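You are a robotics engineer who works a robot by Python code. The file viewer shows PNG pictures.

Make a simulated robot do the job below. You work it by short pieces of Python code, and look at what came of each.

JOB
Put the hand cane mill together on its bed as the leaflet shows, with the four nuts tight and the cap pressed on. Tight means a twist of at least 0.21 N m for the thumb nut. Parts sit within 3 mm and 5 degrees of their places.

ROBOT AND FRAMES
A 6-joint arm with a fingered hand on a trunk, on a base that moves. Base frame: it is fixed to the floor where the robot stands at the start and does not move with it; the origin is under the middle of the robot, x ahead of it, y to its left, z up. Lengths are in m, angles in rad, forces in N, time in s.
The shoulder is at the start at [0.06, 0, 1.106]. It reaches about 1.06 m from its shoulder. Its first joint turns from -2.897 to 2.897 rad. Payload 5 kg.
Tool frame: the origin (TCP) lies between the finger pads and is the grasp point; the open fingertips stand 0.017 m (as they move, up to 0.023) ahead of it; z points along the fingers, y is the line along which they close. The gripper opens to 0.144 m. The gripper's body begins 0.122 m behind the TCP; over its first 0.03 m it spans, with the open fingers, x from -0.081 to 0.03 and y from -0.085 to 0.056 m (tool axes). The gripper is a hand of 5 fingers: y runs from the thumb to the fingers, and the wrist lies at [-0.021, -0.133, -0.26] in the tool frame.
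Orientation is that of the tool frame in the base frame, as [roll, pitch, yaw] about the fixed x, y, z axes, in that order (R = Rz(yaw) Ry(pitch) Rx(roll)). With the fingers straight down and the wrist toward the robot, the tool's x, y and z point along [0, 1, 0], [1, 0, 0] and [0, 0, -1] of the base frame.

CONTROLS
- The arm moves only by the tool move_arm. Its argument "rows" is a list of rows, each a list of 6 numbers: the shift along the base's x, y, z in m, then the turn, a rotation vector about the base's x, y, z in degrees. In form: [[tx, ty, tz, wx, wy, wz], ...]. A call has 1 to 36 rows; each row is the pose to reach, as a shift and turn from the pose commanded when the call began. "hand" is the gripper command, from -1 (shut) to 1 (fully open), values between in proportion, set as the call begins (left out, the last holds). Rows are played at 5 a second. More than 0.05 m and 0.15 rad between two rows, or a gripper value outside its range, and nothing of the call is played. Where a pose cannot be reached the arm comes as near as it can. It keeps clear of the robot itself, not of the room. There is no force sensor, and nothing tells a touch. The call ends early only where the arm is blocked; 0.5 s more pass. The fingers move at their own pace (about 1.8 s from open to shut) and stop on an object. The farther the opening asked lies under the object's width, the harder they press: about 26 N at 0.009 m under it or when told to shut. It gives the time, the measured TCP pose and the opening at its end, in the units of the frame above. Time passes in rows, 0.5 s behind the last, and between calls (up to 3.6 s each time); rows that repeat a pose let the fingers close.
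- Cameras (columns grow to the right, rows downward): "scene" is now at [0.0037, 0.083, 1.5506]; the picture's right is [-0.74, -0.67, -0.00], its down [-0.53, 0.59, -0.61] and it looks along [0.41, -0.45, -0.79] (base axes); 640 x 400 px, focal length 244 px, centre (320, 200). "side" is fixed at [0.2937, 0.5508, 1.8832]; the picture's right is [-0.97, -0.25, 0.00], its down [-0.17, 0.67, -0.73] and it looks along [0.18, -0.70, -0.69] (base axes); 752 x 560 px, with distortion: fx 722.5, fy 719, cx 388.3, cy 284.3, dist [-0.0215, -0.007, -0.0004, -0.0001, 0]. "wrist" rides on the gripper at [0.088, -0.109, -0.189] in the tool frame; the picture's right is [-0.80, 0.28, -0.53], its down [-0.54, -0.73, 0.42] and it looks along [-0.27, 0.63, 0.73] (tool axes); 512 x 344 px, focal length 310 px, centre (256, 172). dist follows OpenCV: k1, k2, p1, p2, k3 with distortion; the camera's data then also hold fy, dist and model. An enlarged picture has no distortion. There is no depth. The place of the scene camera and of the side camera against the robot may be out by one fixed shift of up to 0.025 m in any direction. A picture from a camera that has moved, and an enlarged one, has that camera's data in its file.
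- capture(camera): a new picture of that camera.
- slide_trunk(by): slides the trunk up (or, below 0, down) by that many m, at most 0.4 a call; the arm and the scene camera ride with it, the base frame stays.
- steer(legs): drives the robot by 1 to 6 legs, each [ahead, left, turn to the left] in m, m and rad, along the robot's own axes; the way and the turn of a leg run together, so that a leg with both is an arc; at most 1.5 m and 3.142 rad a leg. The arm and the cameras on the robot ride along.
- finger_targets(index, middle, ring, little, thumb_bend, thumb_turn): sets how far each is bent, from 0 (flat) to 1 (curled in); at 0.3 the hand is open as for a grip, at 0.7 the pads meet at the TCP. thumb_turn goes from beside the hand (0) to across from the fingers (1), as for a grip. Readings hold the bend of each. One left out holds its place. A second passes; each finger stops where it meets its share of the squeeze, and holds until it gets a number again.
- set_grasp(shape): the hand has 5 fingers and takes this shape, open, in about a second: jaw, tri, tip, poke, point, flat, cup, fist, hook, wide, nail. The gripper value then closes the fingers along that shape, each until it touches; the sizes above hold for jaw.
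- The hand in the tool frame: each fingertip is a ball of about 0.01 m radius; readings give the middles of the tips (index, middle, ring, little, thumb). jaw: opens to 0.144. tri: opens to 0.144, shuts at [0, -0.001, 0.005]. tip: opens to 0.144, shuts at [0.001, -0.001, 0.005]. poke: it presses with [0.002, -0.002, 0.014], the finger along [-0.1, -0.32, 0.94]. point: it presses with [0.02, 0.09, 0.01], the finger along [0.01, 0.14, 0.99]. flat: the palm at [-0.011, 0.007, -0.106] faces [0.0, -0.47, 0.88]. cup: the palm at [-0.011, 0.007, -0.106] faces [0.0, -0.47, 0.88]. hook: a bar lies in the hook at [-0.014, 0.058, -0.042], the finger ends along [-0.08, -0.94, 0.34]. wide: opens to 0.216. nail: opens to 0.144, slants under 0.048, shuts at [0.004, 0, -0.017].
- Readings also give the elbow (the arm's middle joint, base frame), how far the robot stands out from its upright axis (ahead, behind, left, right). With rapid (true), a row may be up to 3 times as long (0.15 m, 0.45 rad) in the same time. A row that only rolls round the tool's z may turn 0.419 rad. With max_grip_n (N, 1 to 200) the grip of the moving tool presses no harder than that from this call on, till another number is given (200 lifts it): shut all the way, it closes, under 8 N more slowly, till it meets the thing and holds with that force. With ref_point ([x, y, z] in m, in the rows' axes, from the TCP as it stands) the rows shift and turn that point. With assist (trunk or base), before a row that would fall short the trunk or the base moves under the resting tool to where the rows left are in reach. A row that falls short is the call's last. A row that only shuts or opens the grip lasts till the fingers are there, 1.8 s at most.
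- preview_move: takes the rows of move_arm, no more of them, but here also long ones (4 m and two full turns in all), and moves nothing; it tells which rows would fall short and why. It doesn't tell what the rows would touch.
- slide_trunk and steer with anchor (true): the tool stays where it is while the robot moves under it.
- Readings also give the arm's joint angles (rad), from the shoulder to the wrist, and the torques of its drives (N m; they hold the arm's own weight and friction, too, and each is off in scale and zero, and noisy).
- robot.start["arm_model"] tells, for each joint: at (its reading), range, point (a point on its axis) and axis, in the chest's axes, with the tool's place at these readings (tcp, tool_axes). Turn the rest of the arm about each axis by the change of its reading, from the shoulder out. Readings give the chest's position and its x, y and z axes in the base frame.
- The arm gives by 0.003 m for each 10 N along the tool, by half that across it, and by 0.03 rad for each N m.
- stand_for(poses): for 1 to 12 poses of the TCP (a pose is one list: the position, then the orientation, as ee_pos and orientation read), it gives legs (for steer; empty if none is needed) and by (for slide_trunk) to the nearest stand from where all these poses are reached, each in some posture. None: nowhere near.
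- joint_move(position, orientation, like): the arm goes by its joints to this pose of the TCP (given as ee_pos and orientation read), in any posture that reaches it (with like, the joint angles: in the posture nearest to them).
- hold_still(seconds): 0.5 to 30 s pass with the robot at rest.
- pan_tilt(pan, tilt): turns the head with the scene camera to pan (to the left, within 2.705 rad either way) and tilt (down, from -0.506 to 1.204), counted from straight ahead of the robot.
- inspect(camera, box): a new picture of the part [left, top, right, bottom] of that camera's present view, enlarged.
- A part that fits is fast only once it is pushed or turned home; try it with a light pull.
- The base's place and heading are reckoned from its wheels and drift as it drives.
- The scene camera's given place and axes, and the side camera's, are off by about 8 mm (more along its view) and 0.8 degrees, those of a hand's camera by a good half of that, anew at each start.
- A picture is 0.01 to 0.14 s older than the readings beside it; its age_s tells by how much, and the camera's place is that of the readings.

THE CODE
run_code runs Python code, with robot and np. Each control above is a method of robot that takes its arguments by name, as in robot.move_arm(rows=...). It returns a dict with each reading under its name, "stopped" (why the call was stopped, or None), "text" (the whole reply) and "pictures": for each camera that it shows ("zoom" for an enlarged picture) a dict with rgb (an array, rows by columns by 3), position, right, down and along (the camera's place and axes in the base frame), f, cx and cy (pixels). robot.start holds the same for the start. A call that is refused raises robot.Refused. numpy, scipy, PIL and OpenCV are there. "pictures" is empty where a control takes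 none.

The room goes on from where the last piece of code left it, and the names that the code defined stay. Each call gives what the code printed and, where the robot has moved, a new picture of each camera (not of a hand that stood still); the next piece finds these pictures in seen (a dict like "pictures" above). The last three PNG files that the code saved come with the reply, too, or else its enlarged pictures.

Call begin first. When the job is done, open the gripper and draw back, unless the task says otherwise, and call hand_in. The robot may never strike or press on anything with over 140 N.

Request:
begin()

```text
The code runs in /workdir/runs/start0.
time: 0.0
ee_pos: [0.1203, -0.4627, 1.1459]
orientation: [-3.141, -0.001, 1.569]
width: 0.1437
shape: jaw
bend: [0.3, 0.3, 0.3, 0.3, 0.3, 0.97]
fingertips: [[0.0088, 0.0817, 0.0052], [-0.0166, 0.0816, 0.0061], [-0.0394, 0.0838, 0.0], [-0.061, 0.0792, -0.0256], [-0.0006, -0.0832, 0.0023]]
joint angles: [1.719, 0.112, 0.0, 1.665, 0.075, 1.805, -2.377]
joint torques: [0.87, -20.81, 1.28, -13.44, 2.36, 1.51, 0.02]
elbow: [0.0471, -0.0755, 1.4506]
trunk travel left (down, up): [-0.515, 0.075]
robot x, y, heading: [-0.0009, 0.0008, 0.0]
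stands out: [0.319, 0.319, 0.319, 0.551]
chest position: [-0.0014, -0.0001, 1.106]
chest axes: [[1.0, 0.0, 0.0004], [0.0, 1.0, 0.0008], [-0.0004, -0.0008, 1.0]]
head pan, tilt: [-0.838, 0.916]
at 0 s; pictures: scene, wrist, side
```

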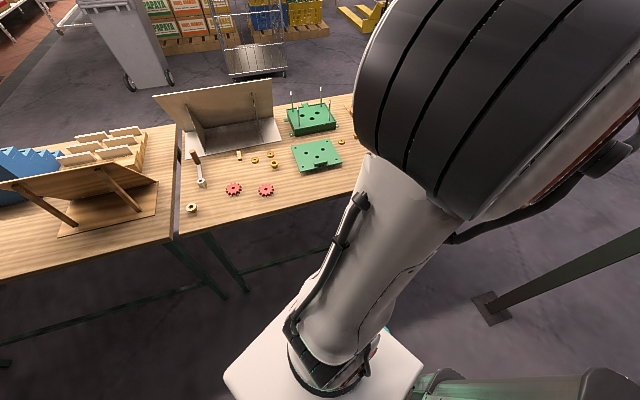

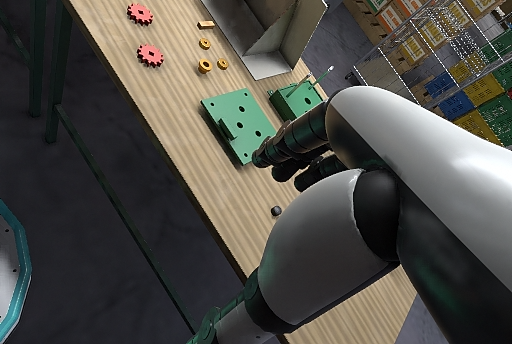

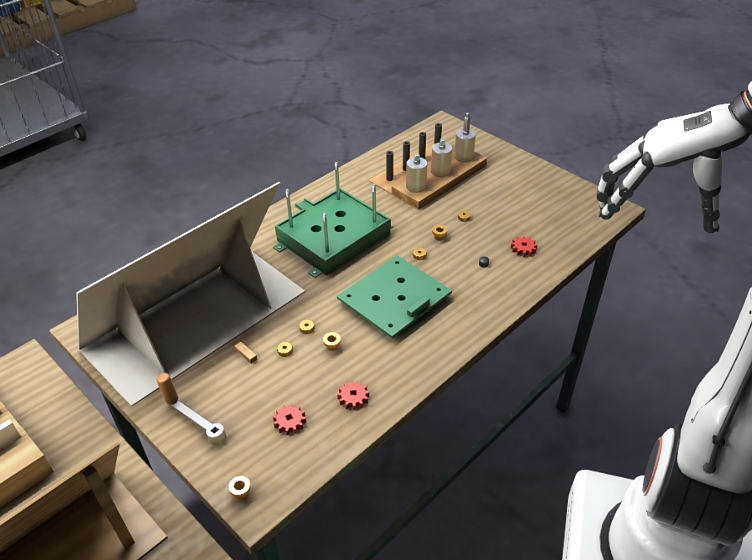

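```python
print(robot.start.keys())
print(robot.start['arm_model'])
for k,v in robot.start['pictures'].items():
    print(k,{a:b for a,b in v.items() if a!='rgb'})
from PIL import Image
def save(p,name):
    Image.fromarray(p['rgb'] if isinstance(p,dict) else p).save(name)
r=robot.inspect(camera='side',box=[260,100,560,330]); save(r['pictures']['zoom'],'a.png'); print(r['text'])
r=robot.inspect(camera='side',box=[130,290,430,520]); save(r['pictures']['zoom'],'b.png')
r=robot.inspect(camera='scene',box=[140,70,380,230]); save(r['pictures']['zoom'],'c.png')
```

```text
dict_keys(['stopped', 'text', 'time', 'ee_pos', 'orientation', 'width', 'shape', 'bend', 'fingertips', 'joint angles', 'joint torques', 'elbow', 'trunk travel left (down, up)', 'robot x, y, heading', 'stands out', 'chest position', 'chest axes', 'head pan, tilt', 'pictures', 'arm_model'])
{'at': [1.71985, 0.11188, 0.0, 1.66487, 0.07487, 1.80502, -2.37714], 'range': [[-2.86234, 2.86234], [-1.46608, 2.05949], [0.0, 0.0], [0.03491, 2.56563], [-2.86234, 2.86234], [-2.86234, 2.86234], [-3.00197, 3.00197]], 'point': [[0.0604, 0.0008, -0.1714], [0.0605, 0.0009, 0.0002], [0.0588, -0.0107, 0.1057], [0.049, -0.0763, 0.3474], [0.0287, -0.2113, 0.359], [-0.0118, -0.4814, 0.3023], [0.0303, -0.4815, 0.2463]], 'axis': [[-0.0004, -0.0008, -1.0], [0.9889, -0.1485, -0.0003], [0.0, 0.0, 0.0], [0.9889, -0.1485, -0.0003], [-0.1455, -0.9682, -0.2035], [0.7792, -0.6255, -0.0387], [0.6014, -0.001, -0.799]], 'slides': [False, False, False, False, False, False, False], 'tcp': [0.1214, -0.4604, 0.042], 'tool_axes': [[0.0006, 1.0, -0.0008], [1.0, -0.0006, -0.0005], [-0.0005, -0.0008, -1.0]]}
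scene {'position': array([0.0037, 0.083 , 1.5506]), 'right': array([-0.7433, -0.669 , -0.0009]), 'down': array([-0.5304,  0.5901, -0.6086]), 'along': array([ 0.4077, -0.4519, -0.7934]), 'f': 243.6, 'cx': 320.0, 'cy': 200.0, 'age_s': 0.042}
wrist {'position': array([ 0.0112, -0.3747,  1.335 ]), 'right': array([ 0.2831, -0.7966,  0.5341]), 'down': array([-0.7256, -0.542 , -0.4239]), 'along': array([ 0.6272, -0.2675, -0.7315]), 'f': 310.0, 'cx': 256.0, 'cy': 172.0, 'age_s': 0.017}
side {'position': array([0.2937, 0.5508, 1.8832]), 'right': array([-0.9679, -0.2513,  0.    ]), 'down': array([-0.1727,  0.6651, -0.7265]), 'along': array([ 0.1826, -0.7032, -0.6871]), 'f': 722.5, 'cx': 388.3, 'cy': 284.3, 'fy': 719.0, 'dist': array([-0.0215, -0.007 , -0.0004, -0.0001,  0.    ]), 'model': 'radial', 'age_s': 0.078}
2.42 times; it has an f, cx and cy of its own
at 0 s; pictures: a.png, b.png, c.png
```

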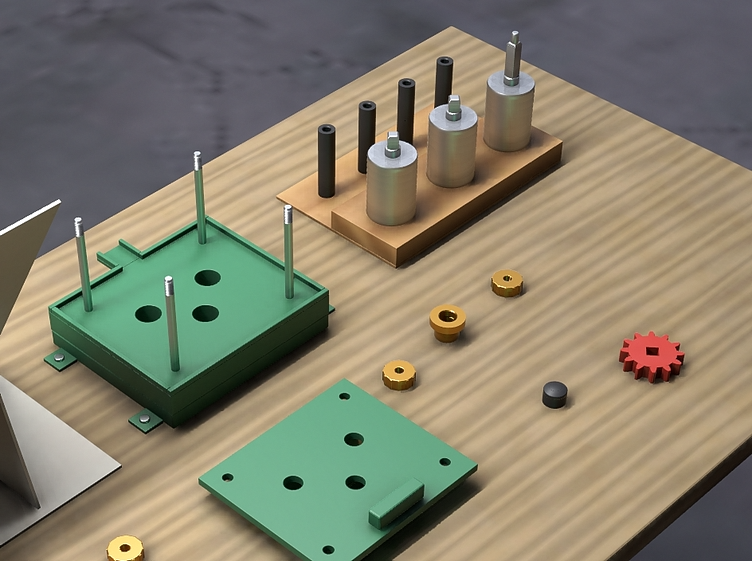

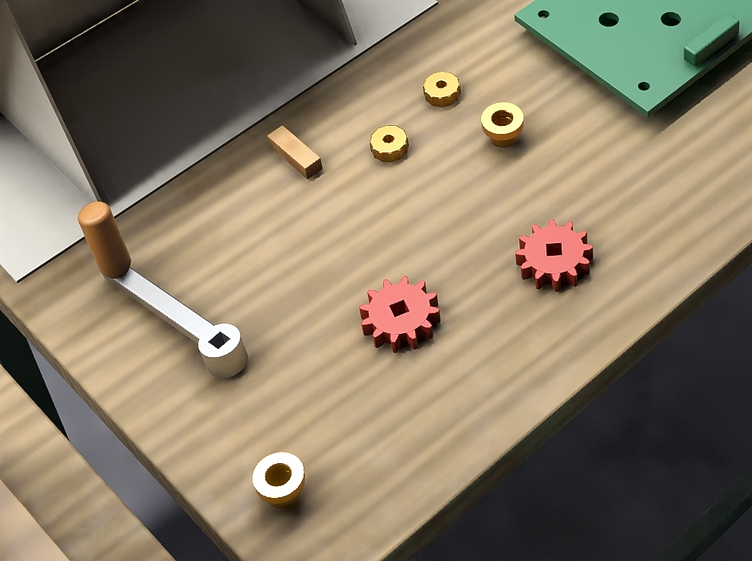

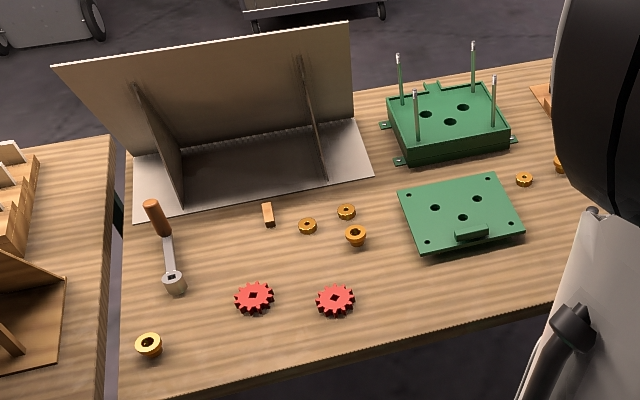

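```python
import cv2, time
from scipy.spatial.transform import Rotation as Rot
np.set_printoptions(precision=4,suppress=True,linewidth=160)
def ray(p,u,v):
    if 'dist' in p and p['dist'] is not None:
        K=np.array([[p['f'],0,p['cx']],[0,p.get('fy',p['f']),p['cy']],[0,0,1]])
        x,y=cv2.undistortPoints(np.array([[[u,v]]],float),K,np.array(p['dist'],float))[0,0]
    else:
        x=(u-p['cx'])/p['f']; y=(v-p['cy'])/p.get('fy',p['f'])
    d=np.array(p['along'])+x*np.array(p['right'])+y*np.array(p['down'])
    return np.array(p['position']),d/np.linalg.norm(d)
def onz(p,u,v,z):
    o,d=ray(p,u,v); return o+d*(z-o[2])/d[2]
def tri(obs):
    A=np.zeros((3,3));b=np.zeros(3);rs=[]
    for p,u,v in obs:
        o,d=ray(p,u,v);M=np.eye(3)-np.outer(d,d);A+=M;b+=M@o;rs.append((o,M))
    x=np.linalg.solve(A,b)
    return x,[float(np.linalg.norm(M@(x-o))) for o,M in rs]
def proj(p,X):
    X=np.atleast_2d(X)-np.array(p['position'])
    z=X@np.array(p['along']);x=X@np.array(p['right'])/z;y=X@np.array(p['down'])/z
    if 'dist' in p and p['dist'] is not None:
        k1,k2,p1,p2,k3=p['dist'];r2=x*x+y*y;s=1+k1*r2+k2*r2*r2+k3*r2**3
        x,y=x*s+2*p1*x*y+p2*(r2+2*x*x),y*s+p1*(r2+2*y*y)+2*p2*x*y
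    return np.stack([p['cx']+p['f']*x,p['cy']+p.get('fy',p['f'])*y],1)
S=robot.start['pictures']
for n,a,b,c in [('gear1',(233,188),(289,417),(139,13)),('gear2',(266,189),(353,393),(150,55)),('bush',(191,207),(239,485),None)]:
    o=[(S['scene'],*a),(S['side'],*b)]
    print(n,tri(o))
    if c: print(tri(o+[(S['wrist'],*c)]))
for u,v in [(442,111),(645,211),(251,553),(51,331)]:
    print(onz(S['side'],u,v,0.8))
ims=[]
for pan in [-2.6,-1.6,-0.8,0,0.9,2.2]:
    r=robot.pan_tilt(pan=pan,tilt=0.55)
    p=robot.capture(camera='scene')['pictures']['scene']
    ims.append(p['rgb'])
save(np.vstack([np.hstack(ims[0:2]),np.hstack(ims[2:4]),np.hstack(ims[4:6])]),'a.png')
print(r['text'])
```

```text
gear1 (array([ 0.6541, -0.142 ,  0.8406]), [0.0001742229464680915, 0.0001742229464681667])
(array([ 0.6607, -0.1495,  0.8234]), [0.007670676559721678, 0.0034304241375089353, 0.007151593350123396])
gear2 (array([ 0.5619, -0.2261,  0.834 ]), [9.19218086319124e-05, 9.19218086320021e-05])
(array([ 0.5649, -0.2317,  0.8227]), [0.004865389581110388, 0.0024260192779035723, 0.005071458459403553])
bush (array([0.6808, 0.0133, 0.8529]), [0.0003661221260097621, 0.0003661221260096861])
[ 0.6159 -1.3167  0.8   ]
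[ 0.0379 -0.9706  0.8   ]
[0.6351 0.0931 0.8   ]
[ 1.216  -0.2481  0.8   ]
time: 10.4
ee_pos: [0.1201, -0.4624, 1.1459]
orientation: [3.14, -0.003, 1.569]
width: 0.1437
shape: jaw
bend: [0.3, 0.3, 0.3, 0.3, 0.3, 0.97]
fingertips: [[0.0088, 0.0817, 0.0052], [-0.0166, 0.0816, 0.0061], [-0.0394, 0.0838, 0.0], [-0.061, 0.0792, -0.0256], [-0.0006, -0.0832, 0.0023]]
joint angles: [1.721, 0.112, 0.0, 1.665, 0.075, 1.806, -2.377]
joint torques: [0.88, -21.2, 1.23, -14.07, 2.55, 1.53, 0.03]
elbow: [0.0471, -0.0755, 1.4506]
trunk travel left (down, up): [-0.515, 0.075]
robot x, y, heading: [-0.0009, 0.0008, 0.0]
stands out: [0.319, 0.319, 0.319, 0.551]
chest position: [-0.0014, -0.0001, 1.106]
chest axes: [[1.0, 0.0, 0.0005], [0.0, 1.0, 0.0008], [-0.0005, -0.0008, 1.0]]
head pan, tilt: [2.201, 0.55]
at 10 s; pictures: scene, wrist, side, a.png
```

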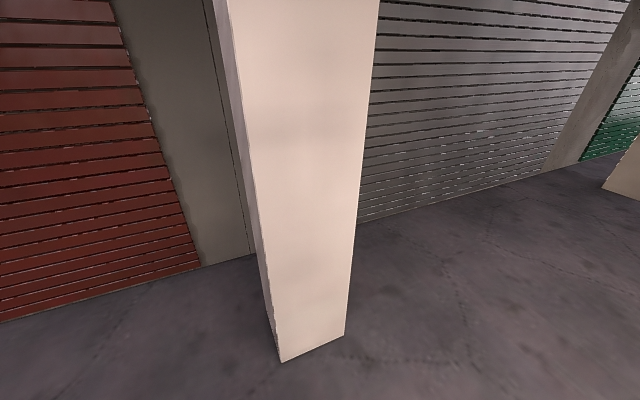

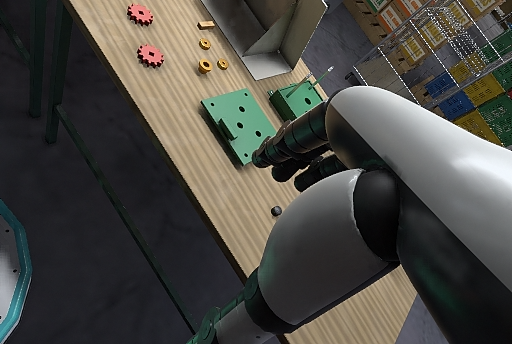

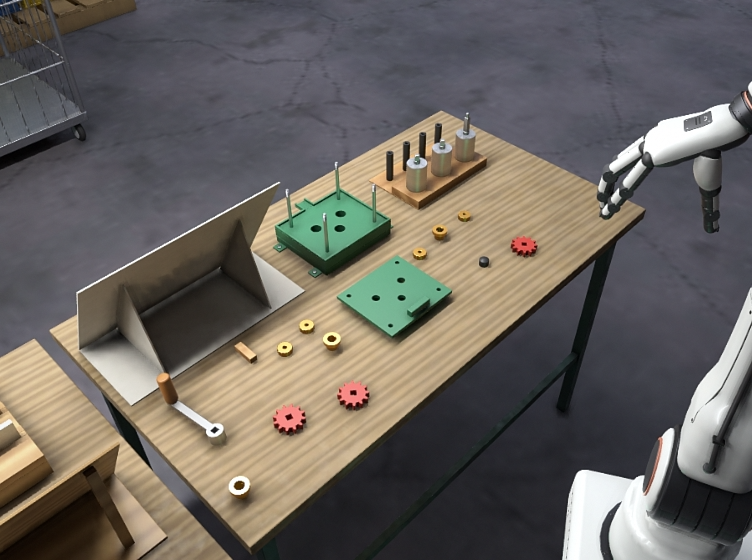

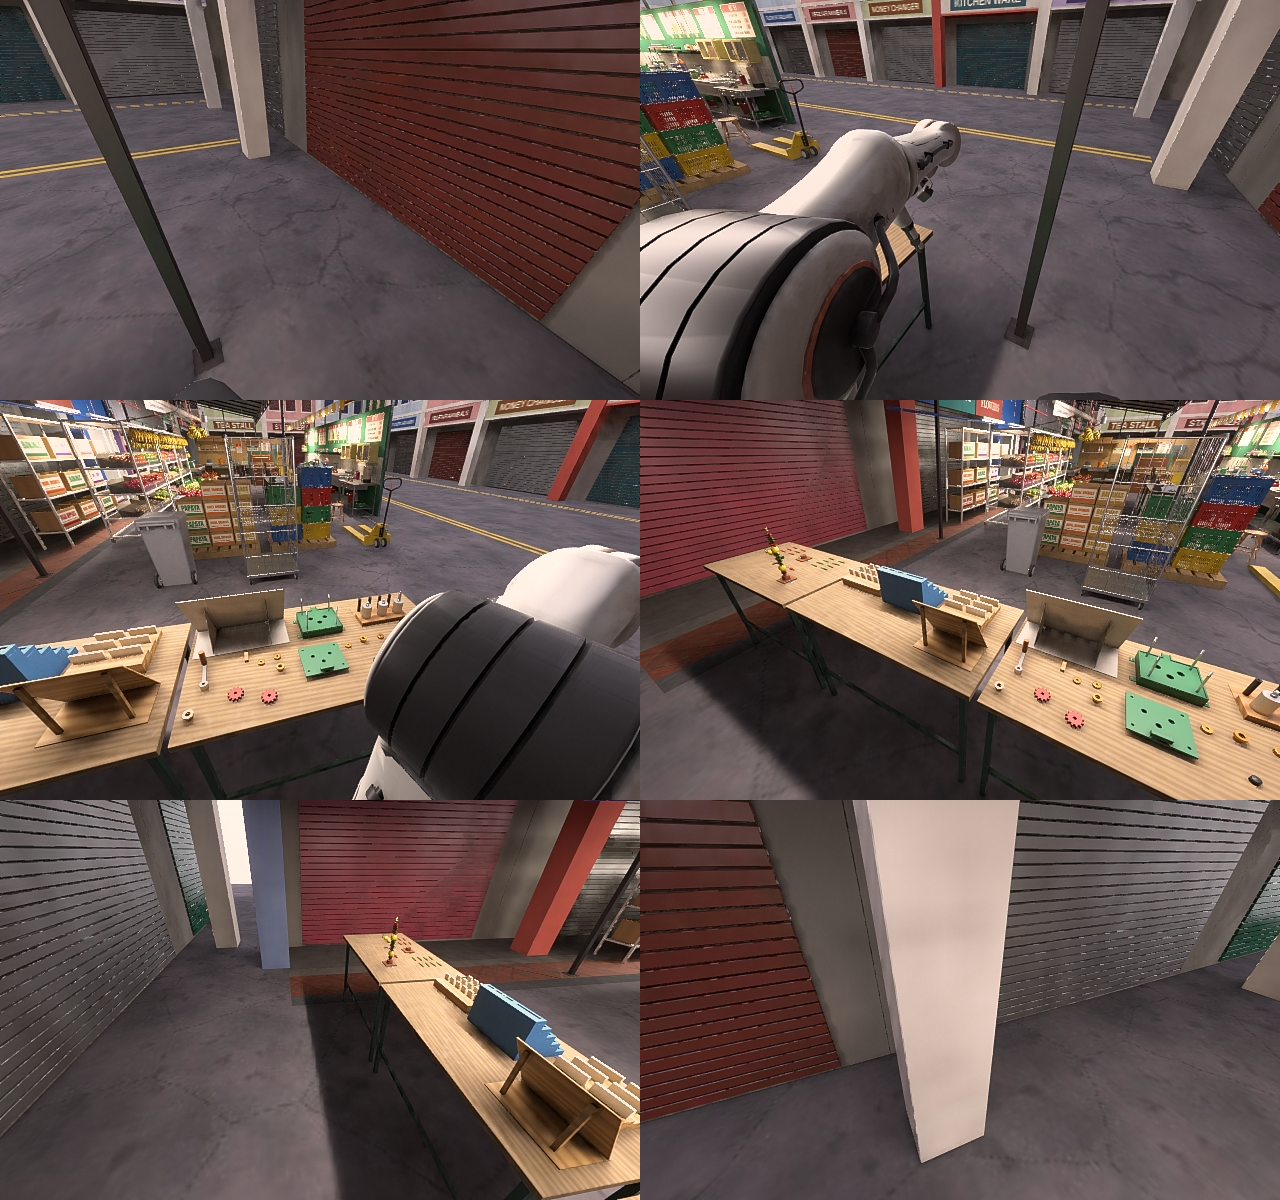

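```python
P=[]
for pan in [-2.7,-2.1,-1.5,-0.7,0,0.9,1.8,2.7]:
    r=robot.pan_tilt(pan=pan,tilt=0.7)
    P.append(robot.capture(camera='scene')['pictures']['scene'])
def ortho(p,z,x0,x1,y0,y1,res):
    xs=np.arange(x0,x1,res);ys=np.arange(y1,y0,-res)
    X,Y=np.meshgrid(xs,ys);W=np.stack([X.ravel(),Y.ravel(),np.full(X.size,z)],1)
    uv=proj(p,W).astype(np.float32);dep=(W-p['position'])@p['along']
    uv[dep<0.02]=-1e3
    im=cv2.remap(p['rgb'],uv[:,0].reshape(X.shape),uv[:,1].reshape(X.shape),cv2.INTER_CUBIC)
    return im,uv.reshape(X.shape+(2,))
best=None
for p in P:
    im,uv=ortho(p,0,-3,4,-4,3,0.007)
    sc=np.abs(uv[...,0]-320); sc[(uv[...,1]<0)|(uv[...,1]>399)|(sc>319)]=1e4
    if best is None: best=sc;out=im.copy()
    else:
        m=sc<best;out[m]=im[m];best=np.minimum(best,sc)
for x in range(-3,4):
    c=int((x+3)/0.007);cv2.line(out,(c,0),(c,999),(255,255,0),1);cv2.putText(out,str(x),(c+2,14),0,0.5,(255,255,0))
for y in range(-4,4):
    c=int((3-y)/0.007);cv2.line(out,(0,c),(999,c),(255,255,0),1);cv2.putText(out,str(y),(2,c-3),0,0.5,(255,255,0))
T=np.array([onz(S['side'],u,v,0.82)[:2] for u,v in [(442,111),(645,211),(251,553),(51,331)]])
cv2.polylines(out,[np.int32(np.c_[(T[:,0]+3)/0.007,(3-T[:,1])/0.007])],True,(0,255,0),2)
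save(out,'a.png');print(T)
```

```text
[[ 0.61   -1.2823]
 [ 0.0426 -0.9425]
 [ 0.6288  0.1016]
 [ 1.199  -0.2334]]
at 25 s; pictures: scene, wrist, side, a.png
```

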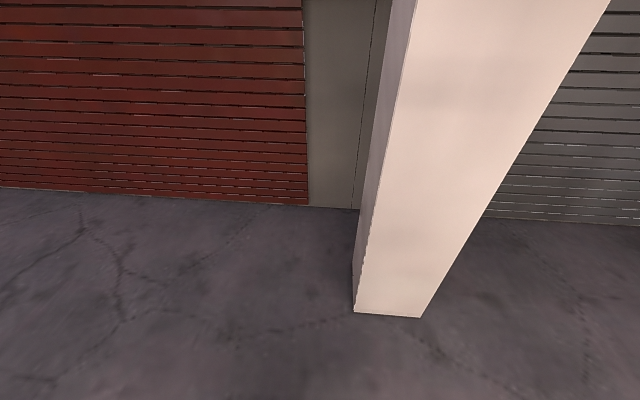

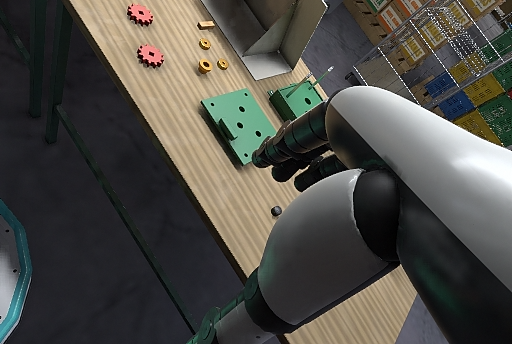

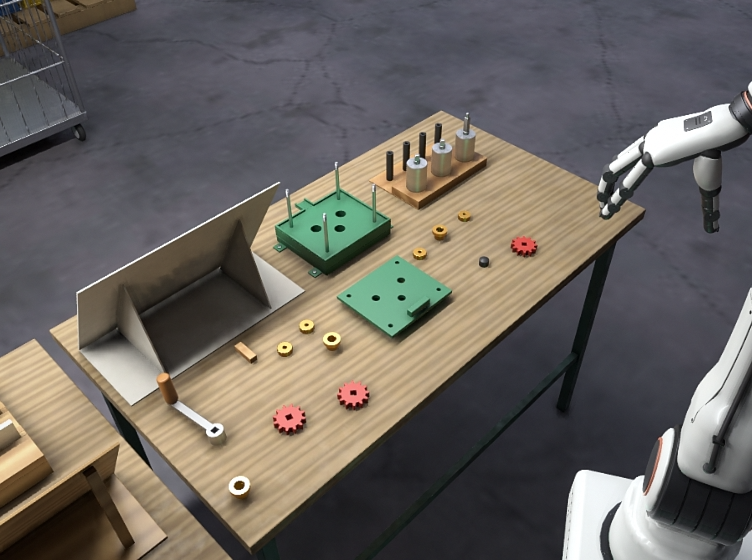

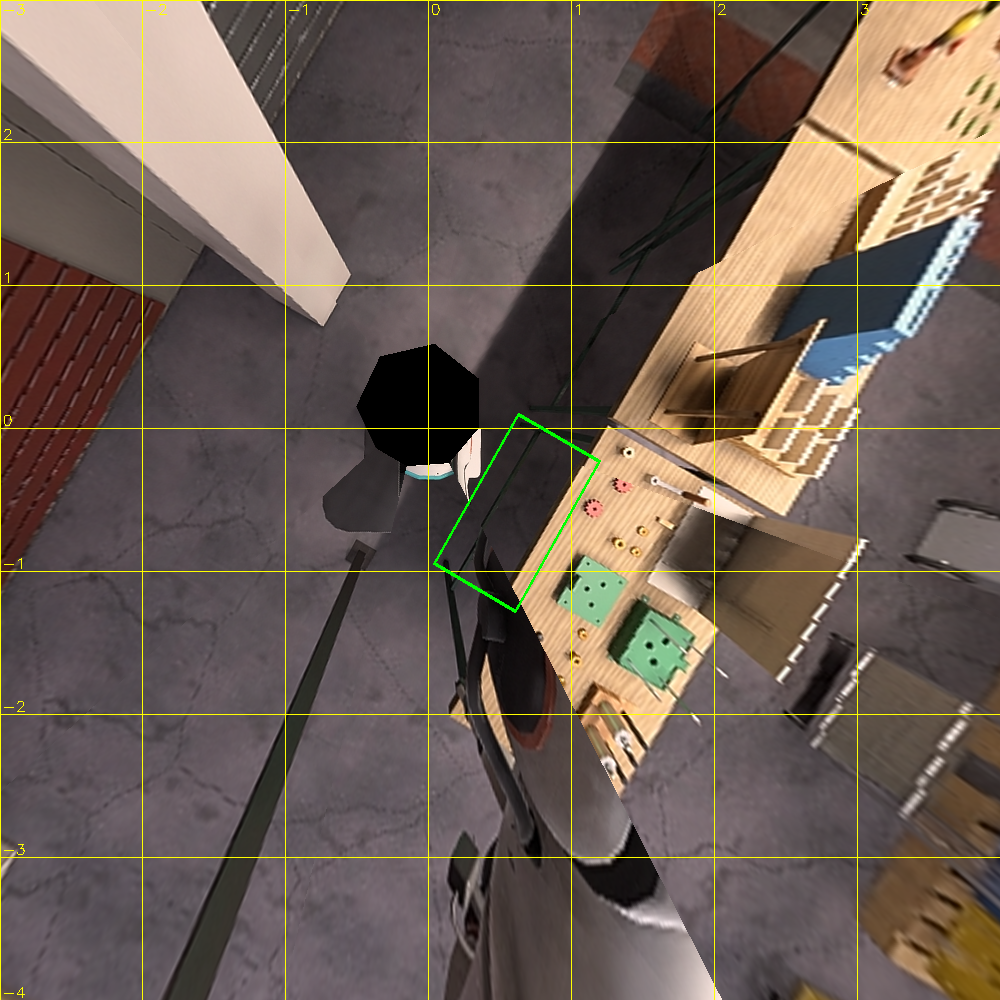

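```python
robot.pan_tilt(pan=-2.6,tilt=0.8)
r=robot.steer(legs=[[-1.3,0,0],[0,-1.0,0],[0,-0.95,0]])
print(r['text'])
r=robot.pan_tilt(pan=0.1,tilt=0.6)
```

```text
time: 45.6
ee_pos: [-1.1172, -2.419, 1.1457]
orientation: [3.139, -0.004, 1.577]
width: 0.1437
shape: jaw
bend: [0.3, 0.3, 0.3, 0.3, 0.3, 0.97]
fingertips: [[0.0088, 0.0817, 0.0052], [-0.0166, 0.0816, 0.0061], [-0.0394, 0.0838, 0.0], [-0.061, 0.0792, -0.0256], [-0.0006, -0.0832, 0.0023]]
joint angles: [1.721, 0.112, 0.0, 1.665, 0.073, 1.808, -2.377]
joint torques: [0.38, -21.34, 0.88, -13.45, 2.44, 1.56, 0.07]
elbow: [-1.1917, -2.0367, 1.4526]
trunk travel left (down, up): [-0.515, 0.075]
robot x, y, heading: [-1.2391, -1.9618, 0.01]
stands out: [0.319, 0.319, 0.319, 0.551]
chest position: [-1.241, -1.9584, 1.1066]
chest axes: [[1.0, 0.0051, 0.0005], [-0.0051, 1.0, 0.0016], [-0.0005, -0.0016, 1.0]]
head pan, tilt: [-2.601, 0.801]
at 48 s; pictures: scene, wrist, side
```

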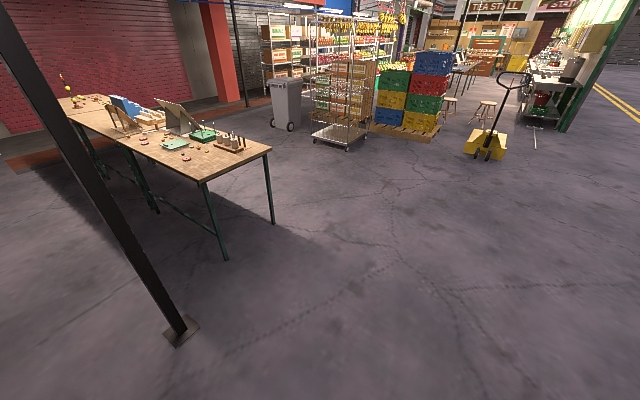

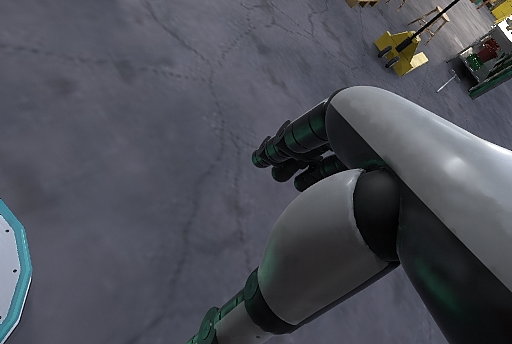

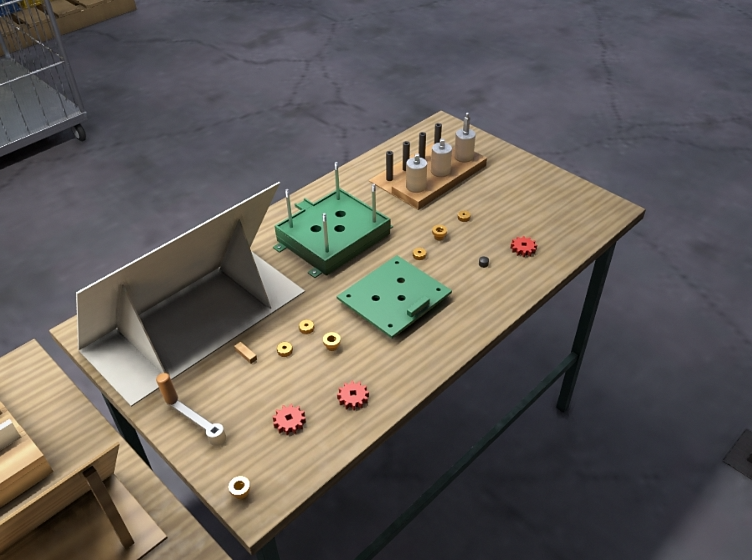

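```python
r=robot.steer(legs=[[1.3,0,0],[1.2,0,0],[0,0,1.05]])
print(r['robot x, y, heading'])
r=robot.pan_tilt(pan=0.4,tilt=0.6)
```

```text
[1.2296, -1.9083, 1.121]
at 64 s; pictures: scene, wrist, side
```

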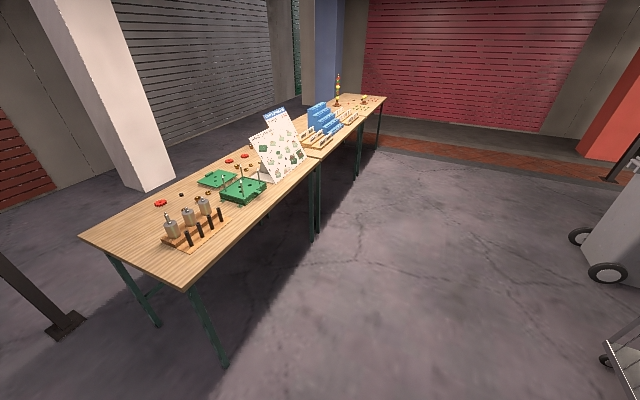

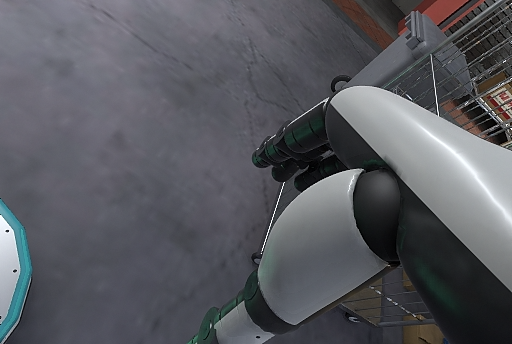

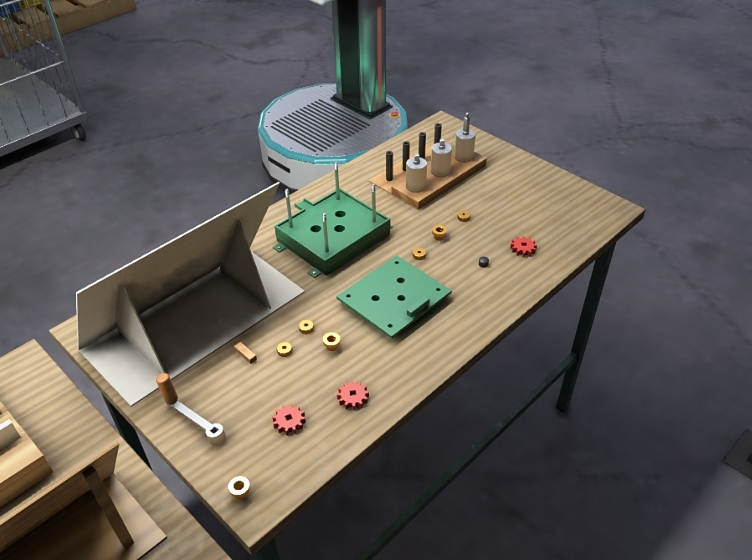

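```python
p=seen['scene']
for u,v in [(78,236),(187,291),(308,166),(276,184),(304,160)]: print(onz(p,u,v,0.82))
print(onz(p,590,283,0),onz(p,606,368,0))
def pose(): 
    return robot.hold_still(seconds=0.5)
def goto(x,y,h=None):
    r=pose();X,Y,H=r['robot x, y, heading']
    d=np.array([x-X,y-Y]);a=np.cos(H)*d[0]+np.sin(H)*d[1];l=-np.sin(H)*d[0]+np.cos(H)*d[1]
    legs=[[float(a),float(l),0]] if np.hypot(a,l)>0.003 else []
    if h is not None: legs.append([0,0,float((h-H+np.pi)%(2*np.pi)-np.pi)])
    r=robot.steer(legs=legs);print(r['robot x, y, heading'],r['stopped']);return r
goto(1.55,-0.78)
r=robot.pan_tilt(pan=1.5,tilt=0.75)
```

```text
[ 0.0026 -0.8997  0.82  ]
[ 0.6178 -1.2185  0.82  ]
[ 1.0602 -0.2359  0.82  ]
[ 0.8614 -0.4737  0.82  ]
[ 1.0316 -0.1364  0.82  ]
[ 3.2007 -0.6937  0.    ] [ 2.7378 -1.2488  0.    ]
[1.5534, -0.7843, 1.128] None
at 73 s; pictures: scene, wrist, side
```

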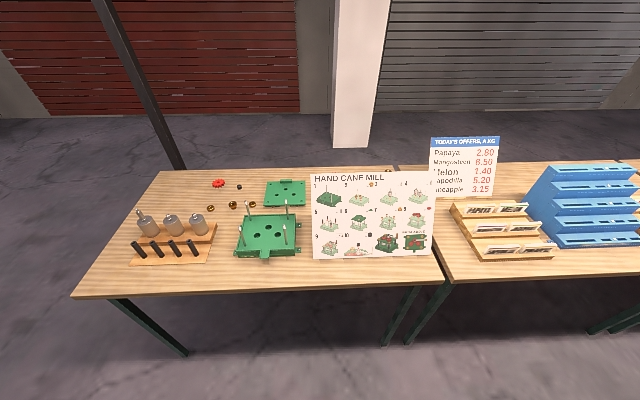

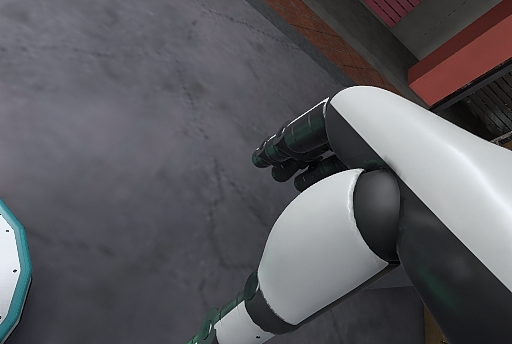

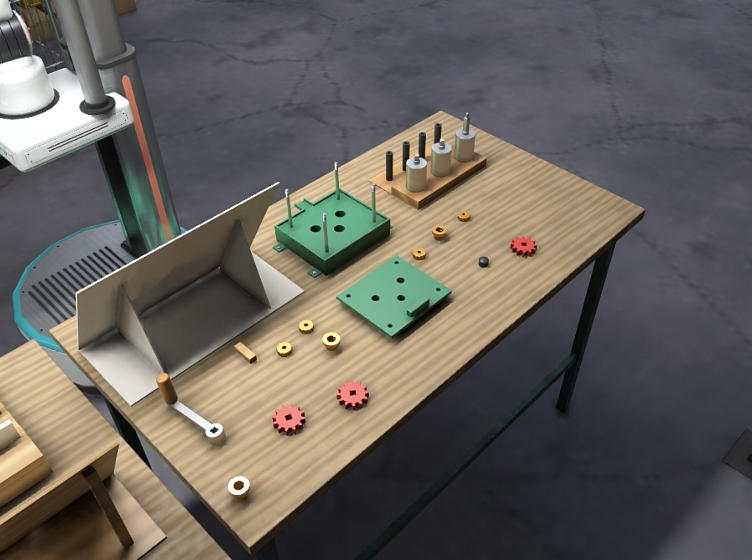

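```python
robot.slide_trunk(by=-0.25)
robot.pan_tilt(pan=1.25,tilt=0.6)
p=robot.capture(camera='scene')['pictures']['scene']
```

```text
at 77 s; pictures: scene, wrist, side
```

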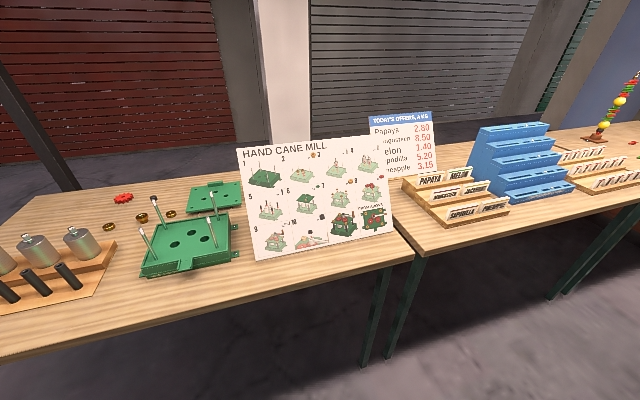

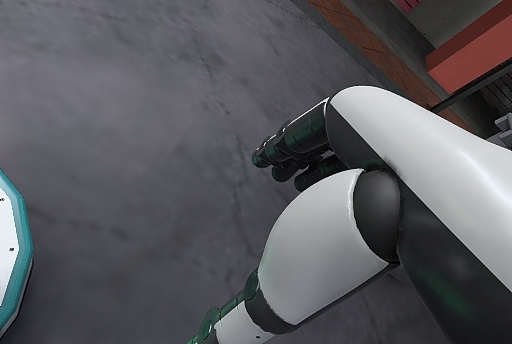

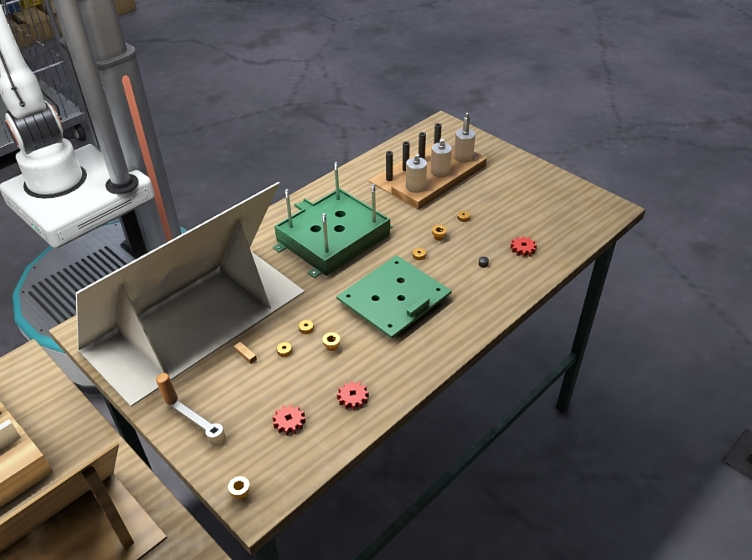

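```python
Z=[]
for b in [[230,130,330,200],[300,125,400,195],[240,195,340,265],[305,185,405,255]]:
    r=robot.inspect(camera='scene',box=b);Z.append(r['pictures']['zoom']);print(r['text'],Z[-1]['rgb'].shape)
h=min(z['rgb'].shape[0] for z in Z)
save(np.vstack([np.hstack([Z[0]['rgb'],Z[1]['rgb']]),np.hstack([Z[2]['rgb'],Z[3]['rgb']])]),'a.png')
```

```text
5.71 times; it has an f, cx and cy of its own (400, 640, 3)
5.71 times; it has an f, cx and cy of its own (400, 640, 3)
5.71 times; it has an f, cx and cy of its own (400, 640, 3)
5.71 times; it has an f, cx and cy of its own (400, 640, 3)
at 77 s; pictures: a.png
```

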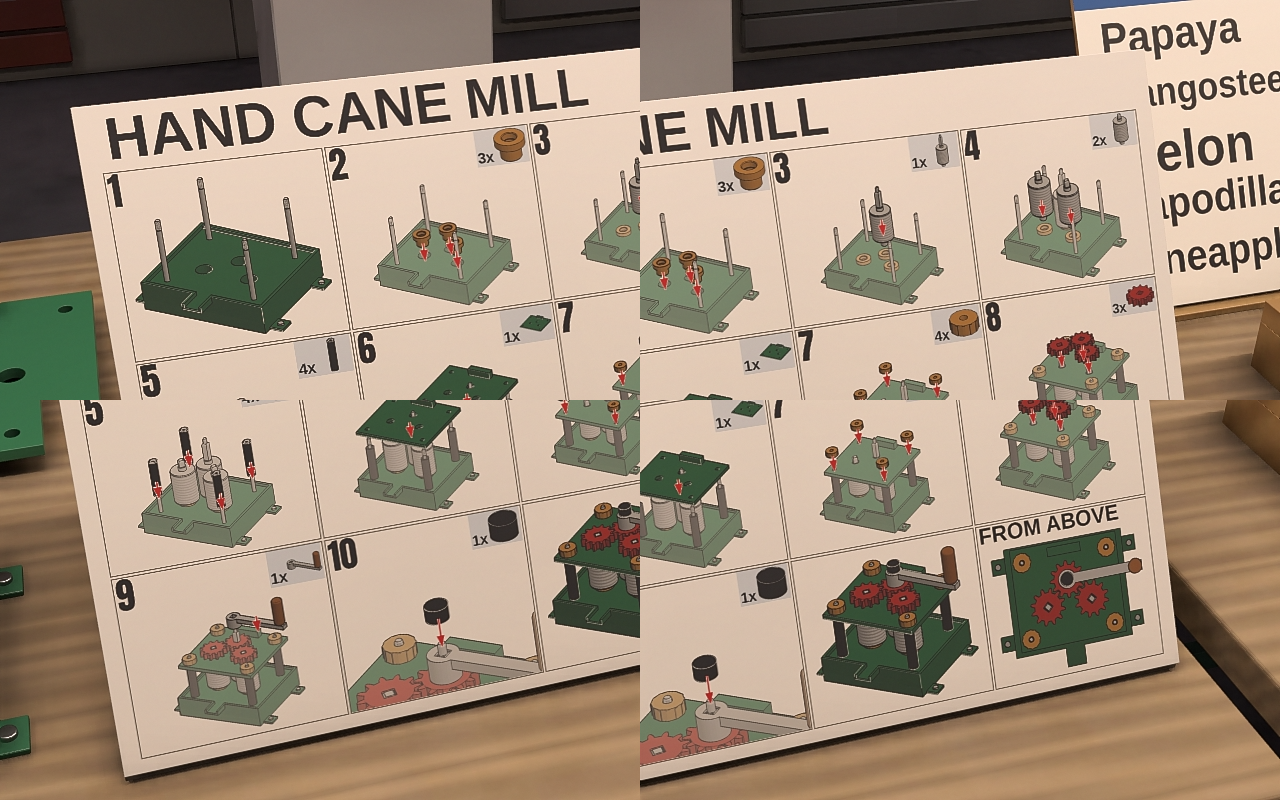

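```python
def zoom(cam,cx,cy,w,h=None):
    H,W={'scene':(400,640),'side':(560,752),'wrist':(344,512)}[cam]
    if h is None: h=w*H/W
    b=[cx-w/2,cy-h/2,cx+w/2,cy+h/2]
    b=[int(round(x)) for x in b]
    dx=max(0,-b[0])-max(0,b[2]-W);dy=max(0,-b[1])-max(0,b[3]-H)
    b=[b[0]+dx,b[1]+dy,b[2]+dx,b[3]+dy]
    return robot.inspect(camera=cam,box=b)['pictures']['zoom']
def grid(ims,n):
    ims=[i['rgb'] if isinstance(i,dict) else i for i in ims]
    h=max(i.shape[0] for i in ims);w=max(i.shape[1] for i in ims)
    rows=(len(ims)+n-1)//n;out=np.zeros((rows*h,n*w,3),np.uint8)
    for k,i in enumerate(ims): out[k//n*h:k//n*h+i.shape[0],k%n*w:k%n*w+i.shape[1]]=i
    return out
Z=[zoom('scene',x,y,56) for x,y in [(302,165),(336,162),(368,160),(268,208),(306,200),(340,195)]]
save(grid(Z,2),'a.png')
Z=[zoom('scene',x,y,60) for x,y in [(372,190),(275,240),(310,232),(343,224),(374,218)]]
save(grid(Z,2),'b.png')
```

```text
at 77 s; pictures: a.png, b.png
```

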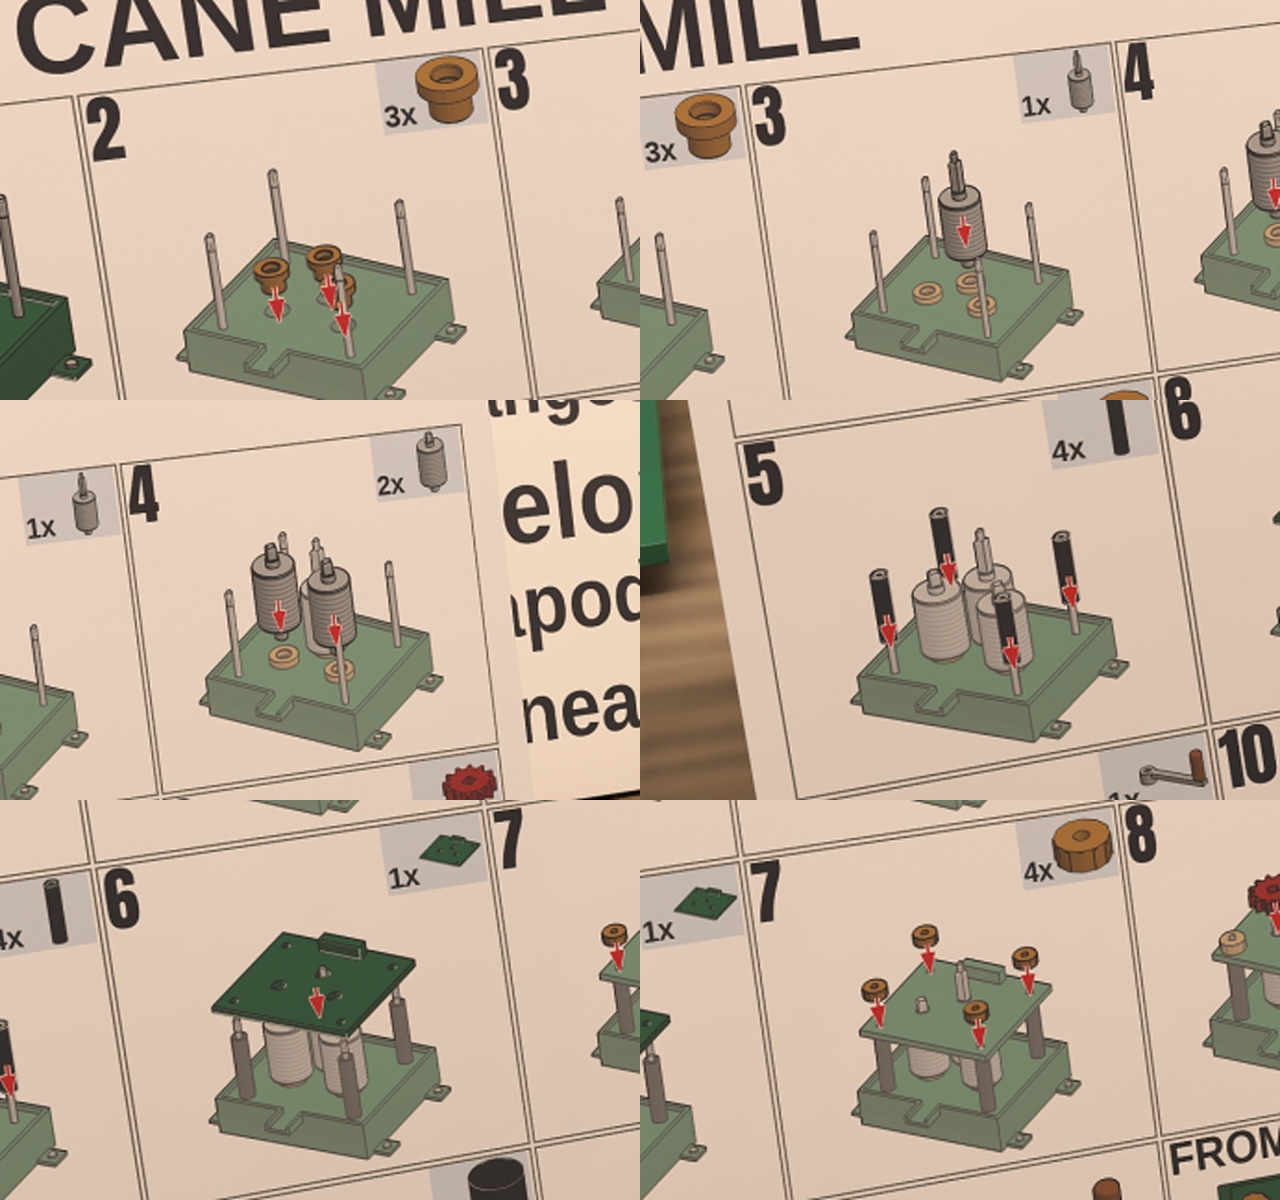

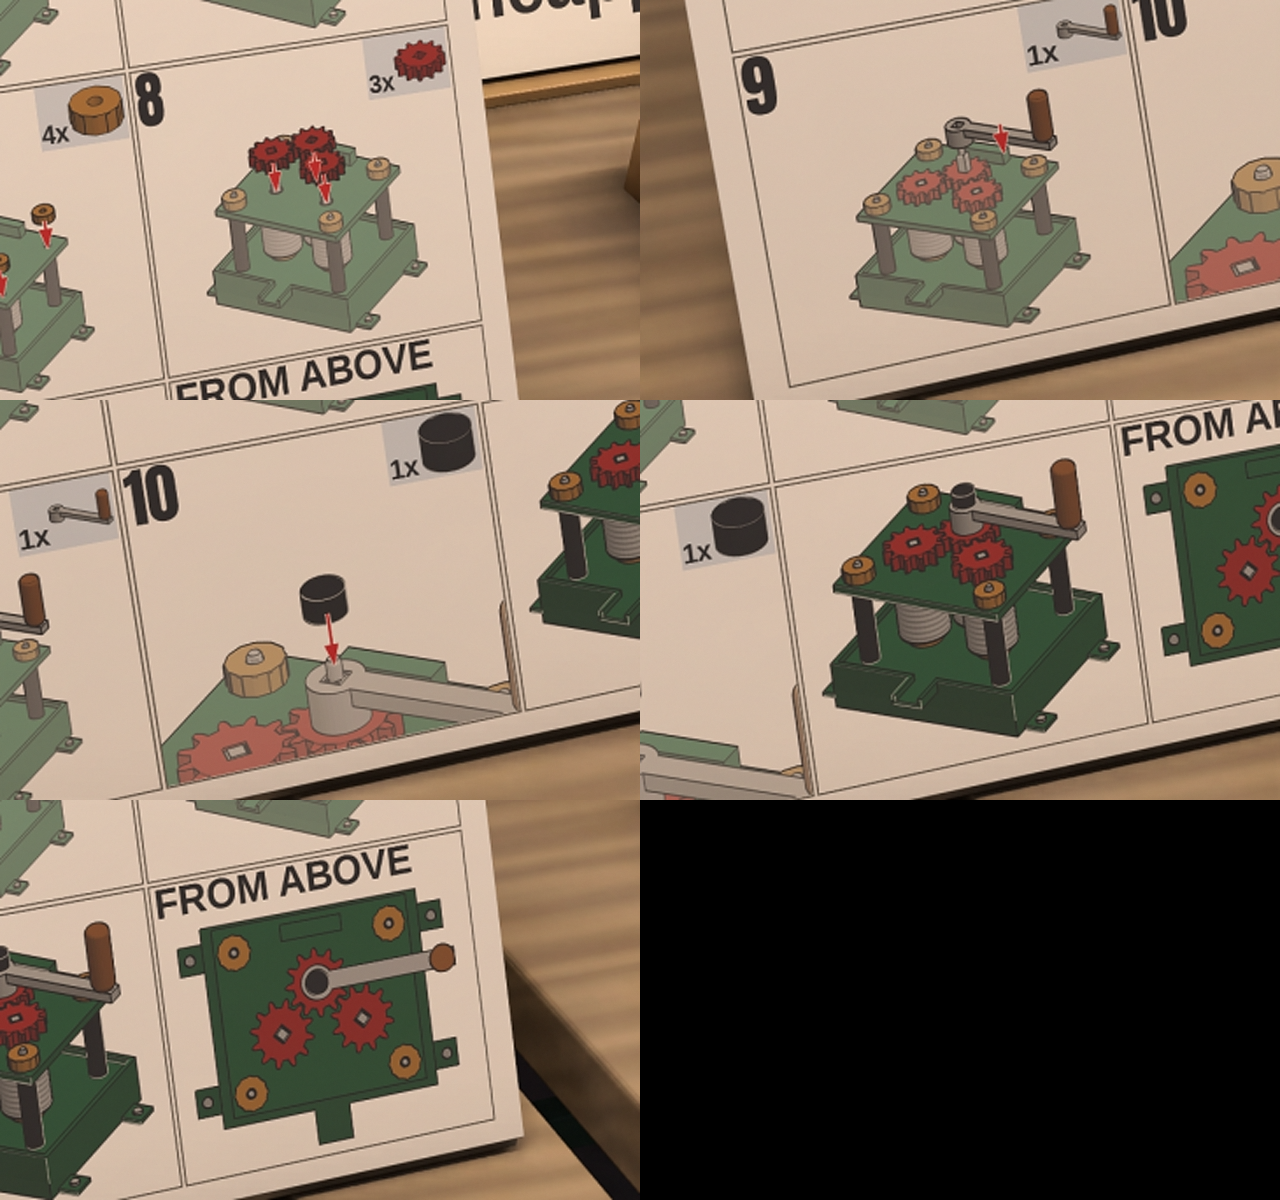

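```python
for p in P: print(p['position'],p['along'])
AM=robot.start['arm_model']
Q0=np.array(AM['at']);AX=np.array(AM['axis']);PT=np.array(AM['point']);RG=np.array(AM['range'])
R0=np.array(AM['tool_axes']).T;T0=np.array(AM['tcp'])
def fk(q,full=False):
    R=np.eye(3);t=np.zeros(3);pts=[]
    for i in range(7):
        pts.append(R@PT[i]+t)
        if i==2: continue
        Ri=Rot.from_rotvec(AX[i]/np.linalg.norm(AX[i])*(q[i]-Q0[i])).as_matrix()
        t=t+R@(PT[i]-Ri@PT[i]);R=R@Ri
    if full: return R@T0+t,R@R0,np.array(pts)
    return R@T0+t,R@R0
print(fk(np.zeros(7),True))
robot.slide_trunk(by=0.25)
robot.pan_tilt(pan=1.75,tilt=0.85)
r=pose();print(r['text'])
```

```text
[-0.162   0.1065  1.5731] [-0.6906 -0.3271 -0.645 ]
[-0.1174  0.0578  1.5731] [-0.3862 -0.6593 -0.6451]
[-0.0528  0.0427  1.5731] [ 0.0542 -0.7623 -0.645 ]
[0.025  0.0823 1.5732] [ 0.5852 -0.4921 -0.6445]
[0.0514 0.1545 1.5733] [ 0.765   0.0006 -0.644 ]
[0.0089 0.2424 1.5733] [ 0.4754  0.5999 -0.6436]
[-0.0862  0.2637  1.5733] [-0.1734  0.7453 -0.6438]
[-0.162   0.2026  1.5732] [-0.6907  0.3283 -0.6443]
(array([0.1108, 0.0232, 1.0522]), array([[ 0.0001, -0.7985,  0.602 ],
       [ 1.    ,  0.0006,  0.0006],
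       [-0.0008,  0.602 ,  0.7985]]), array([[ 0.0604,  0.0008, -0.1714],
       [ 0.0605,  0.001 ,  0.0002],
       [ 0.0605,  0.0011,  0.1063],
       [ 0.0997,  0.0013,  0.3539],
       [ 0.0606,  0.0013,  0.4852],
       [ 0.0606,  0.0016,  0.7641],
       [ 0.0606,  0.0017,  0.8342]]))
time: 83.0
ee_pos: [2.0217, -0.8758, 1.1458]
orientation: [-3.141, -0.001, 2.697]
width: 0.1437
shape: jaw
bend: [0.3, 0.3, 0.3, 0.3, 0.3, 0.97]
fingertips: [[0.0088, 0.0817, 0.0052], [-0.0166, 0.0816, 0.0061], [-0.0394, 0.0838, 0.0], [-0.061, 0.0792, -0.0256], [-0.0006, -0.0832, 0.0023]]
joint angles: [1.721, 0.112, 0.0, 1.663, 0.073, 1.81, -2.377]
joint torques: [0.88, -21.25, 1.03, -13.98, 2.51, 1.6, 0.05]
elbow: [1.6433, -0.7765, 1.4525]
trunk travel left (down, up): [-0.515, 0.075]
robot x, y, heading: [1.5533, -0.7844, 1.128]
stands out: [0.319, 0.319, 0.319, 0.551]
chest position: [1.5537, -0.7848, 1.1046]
chest axes: [[0.429, 0.9033, 0.0005], [-0.9033, 0.429, 0.0008], [0.0005, -0.0008, 1.0]]
head pan, tilt: [1.751, 0.85]
at 83 s; pictures: scene, wrist, side
```

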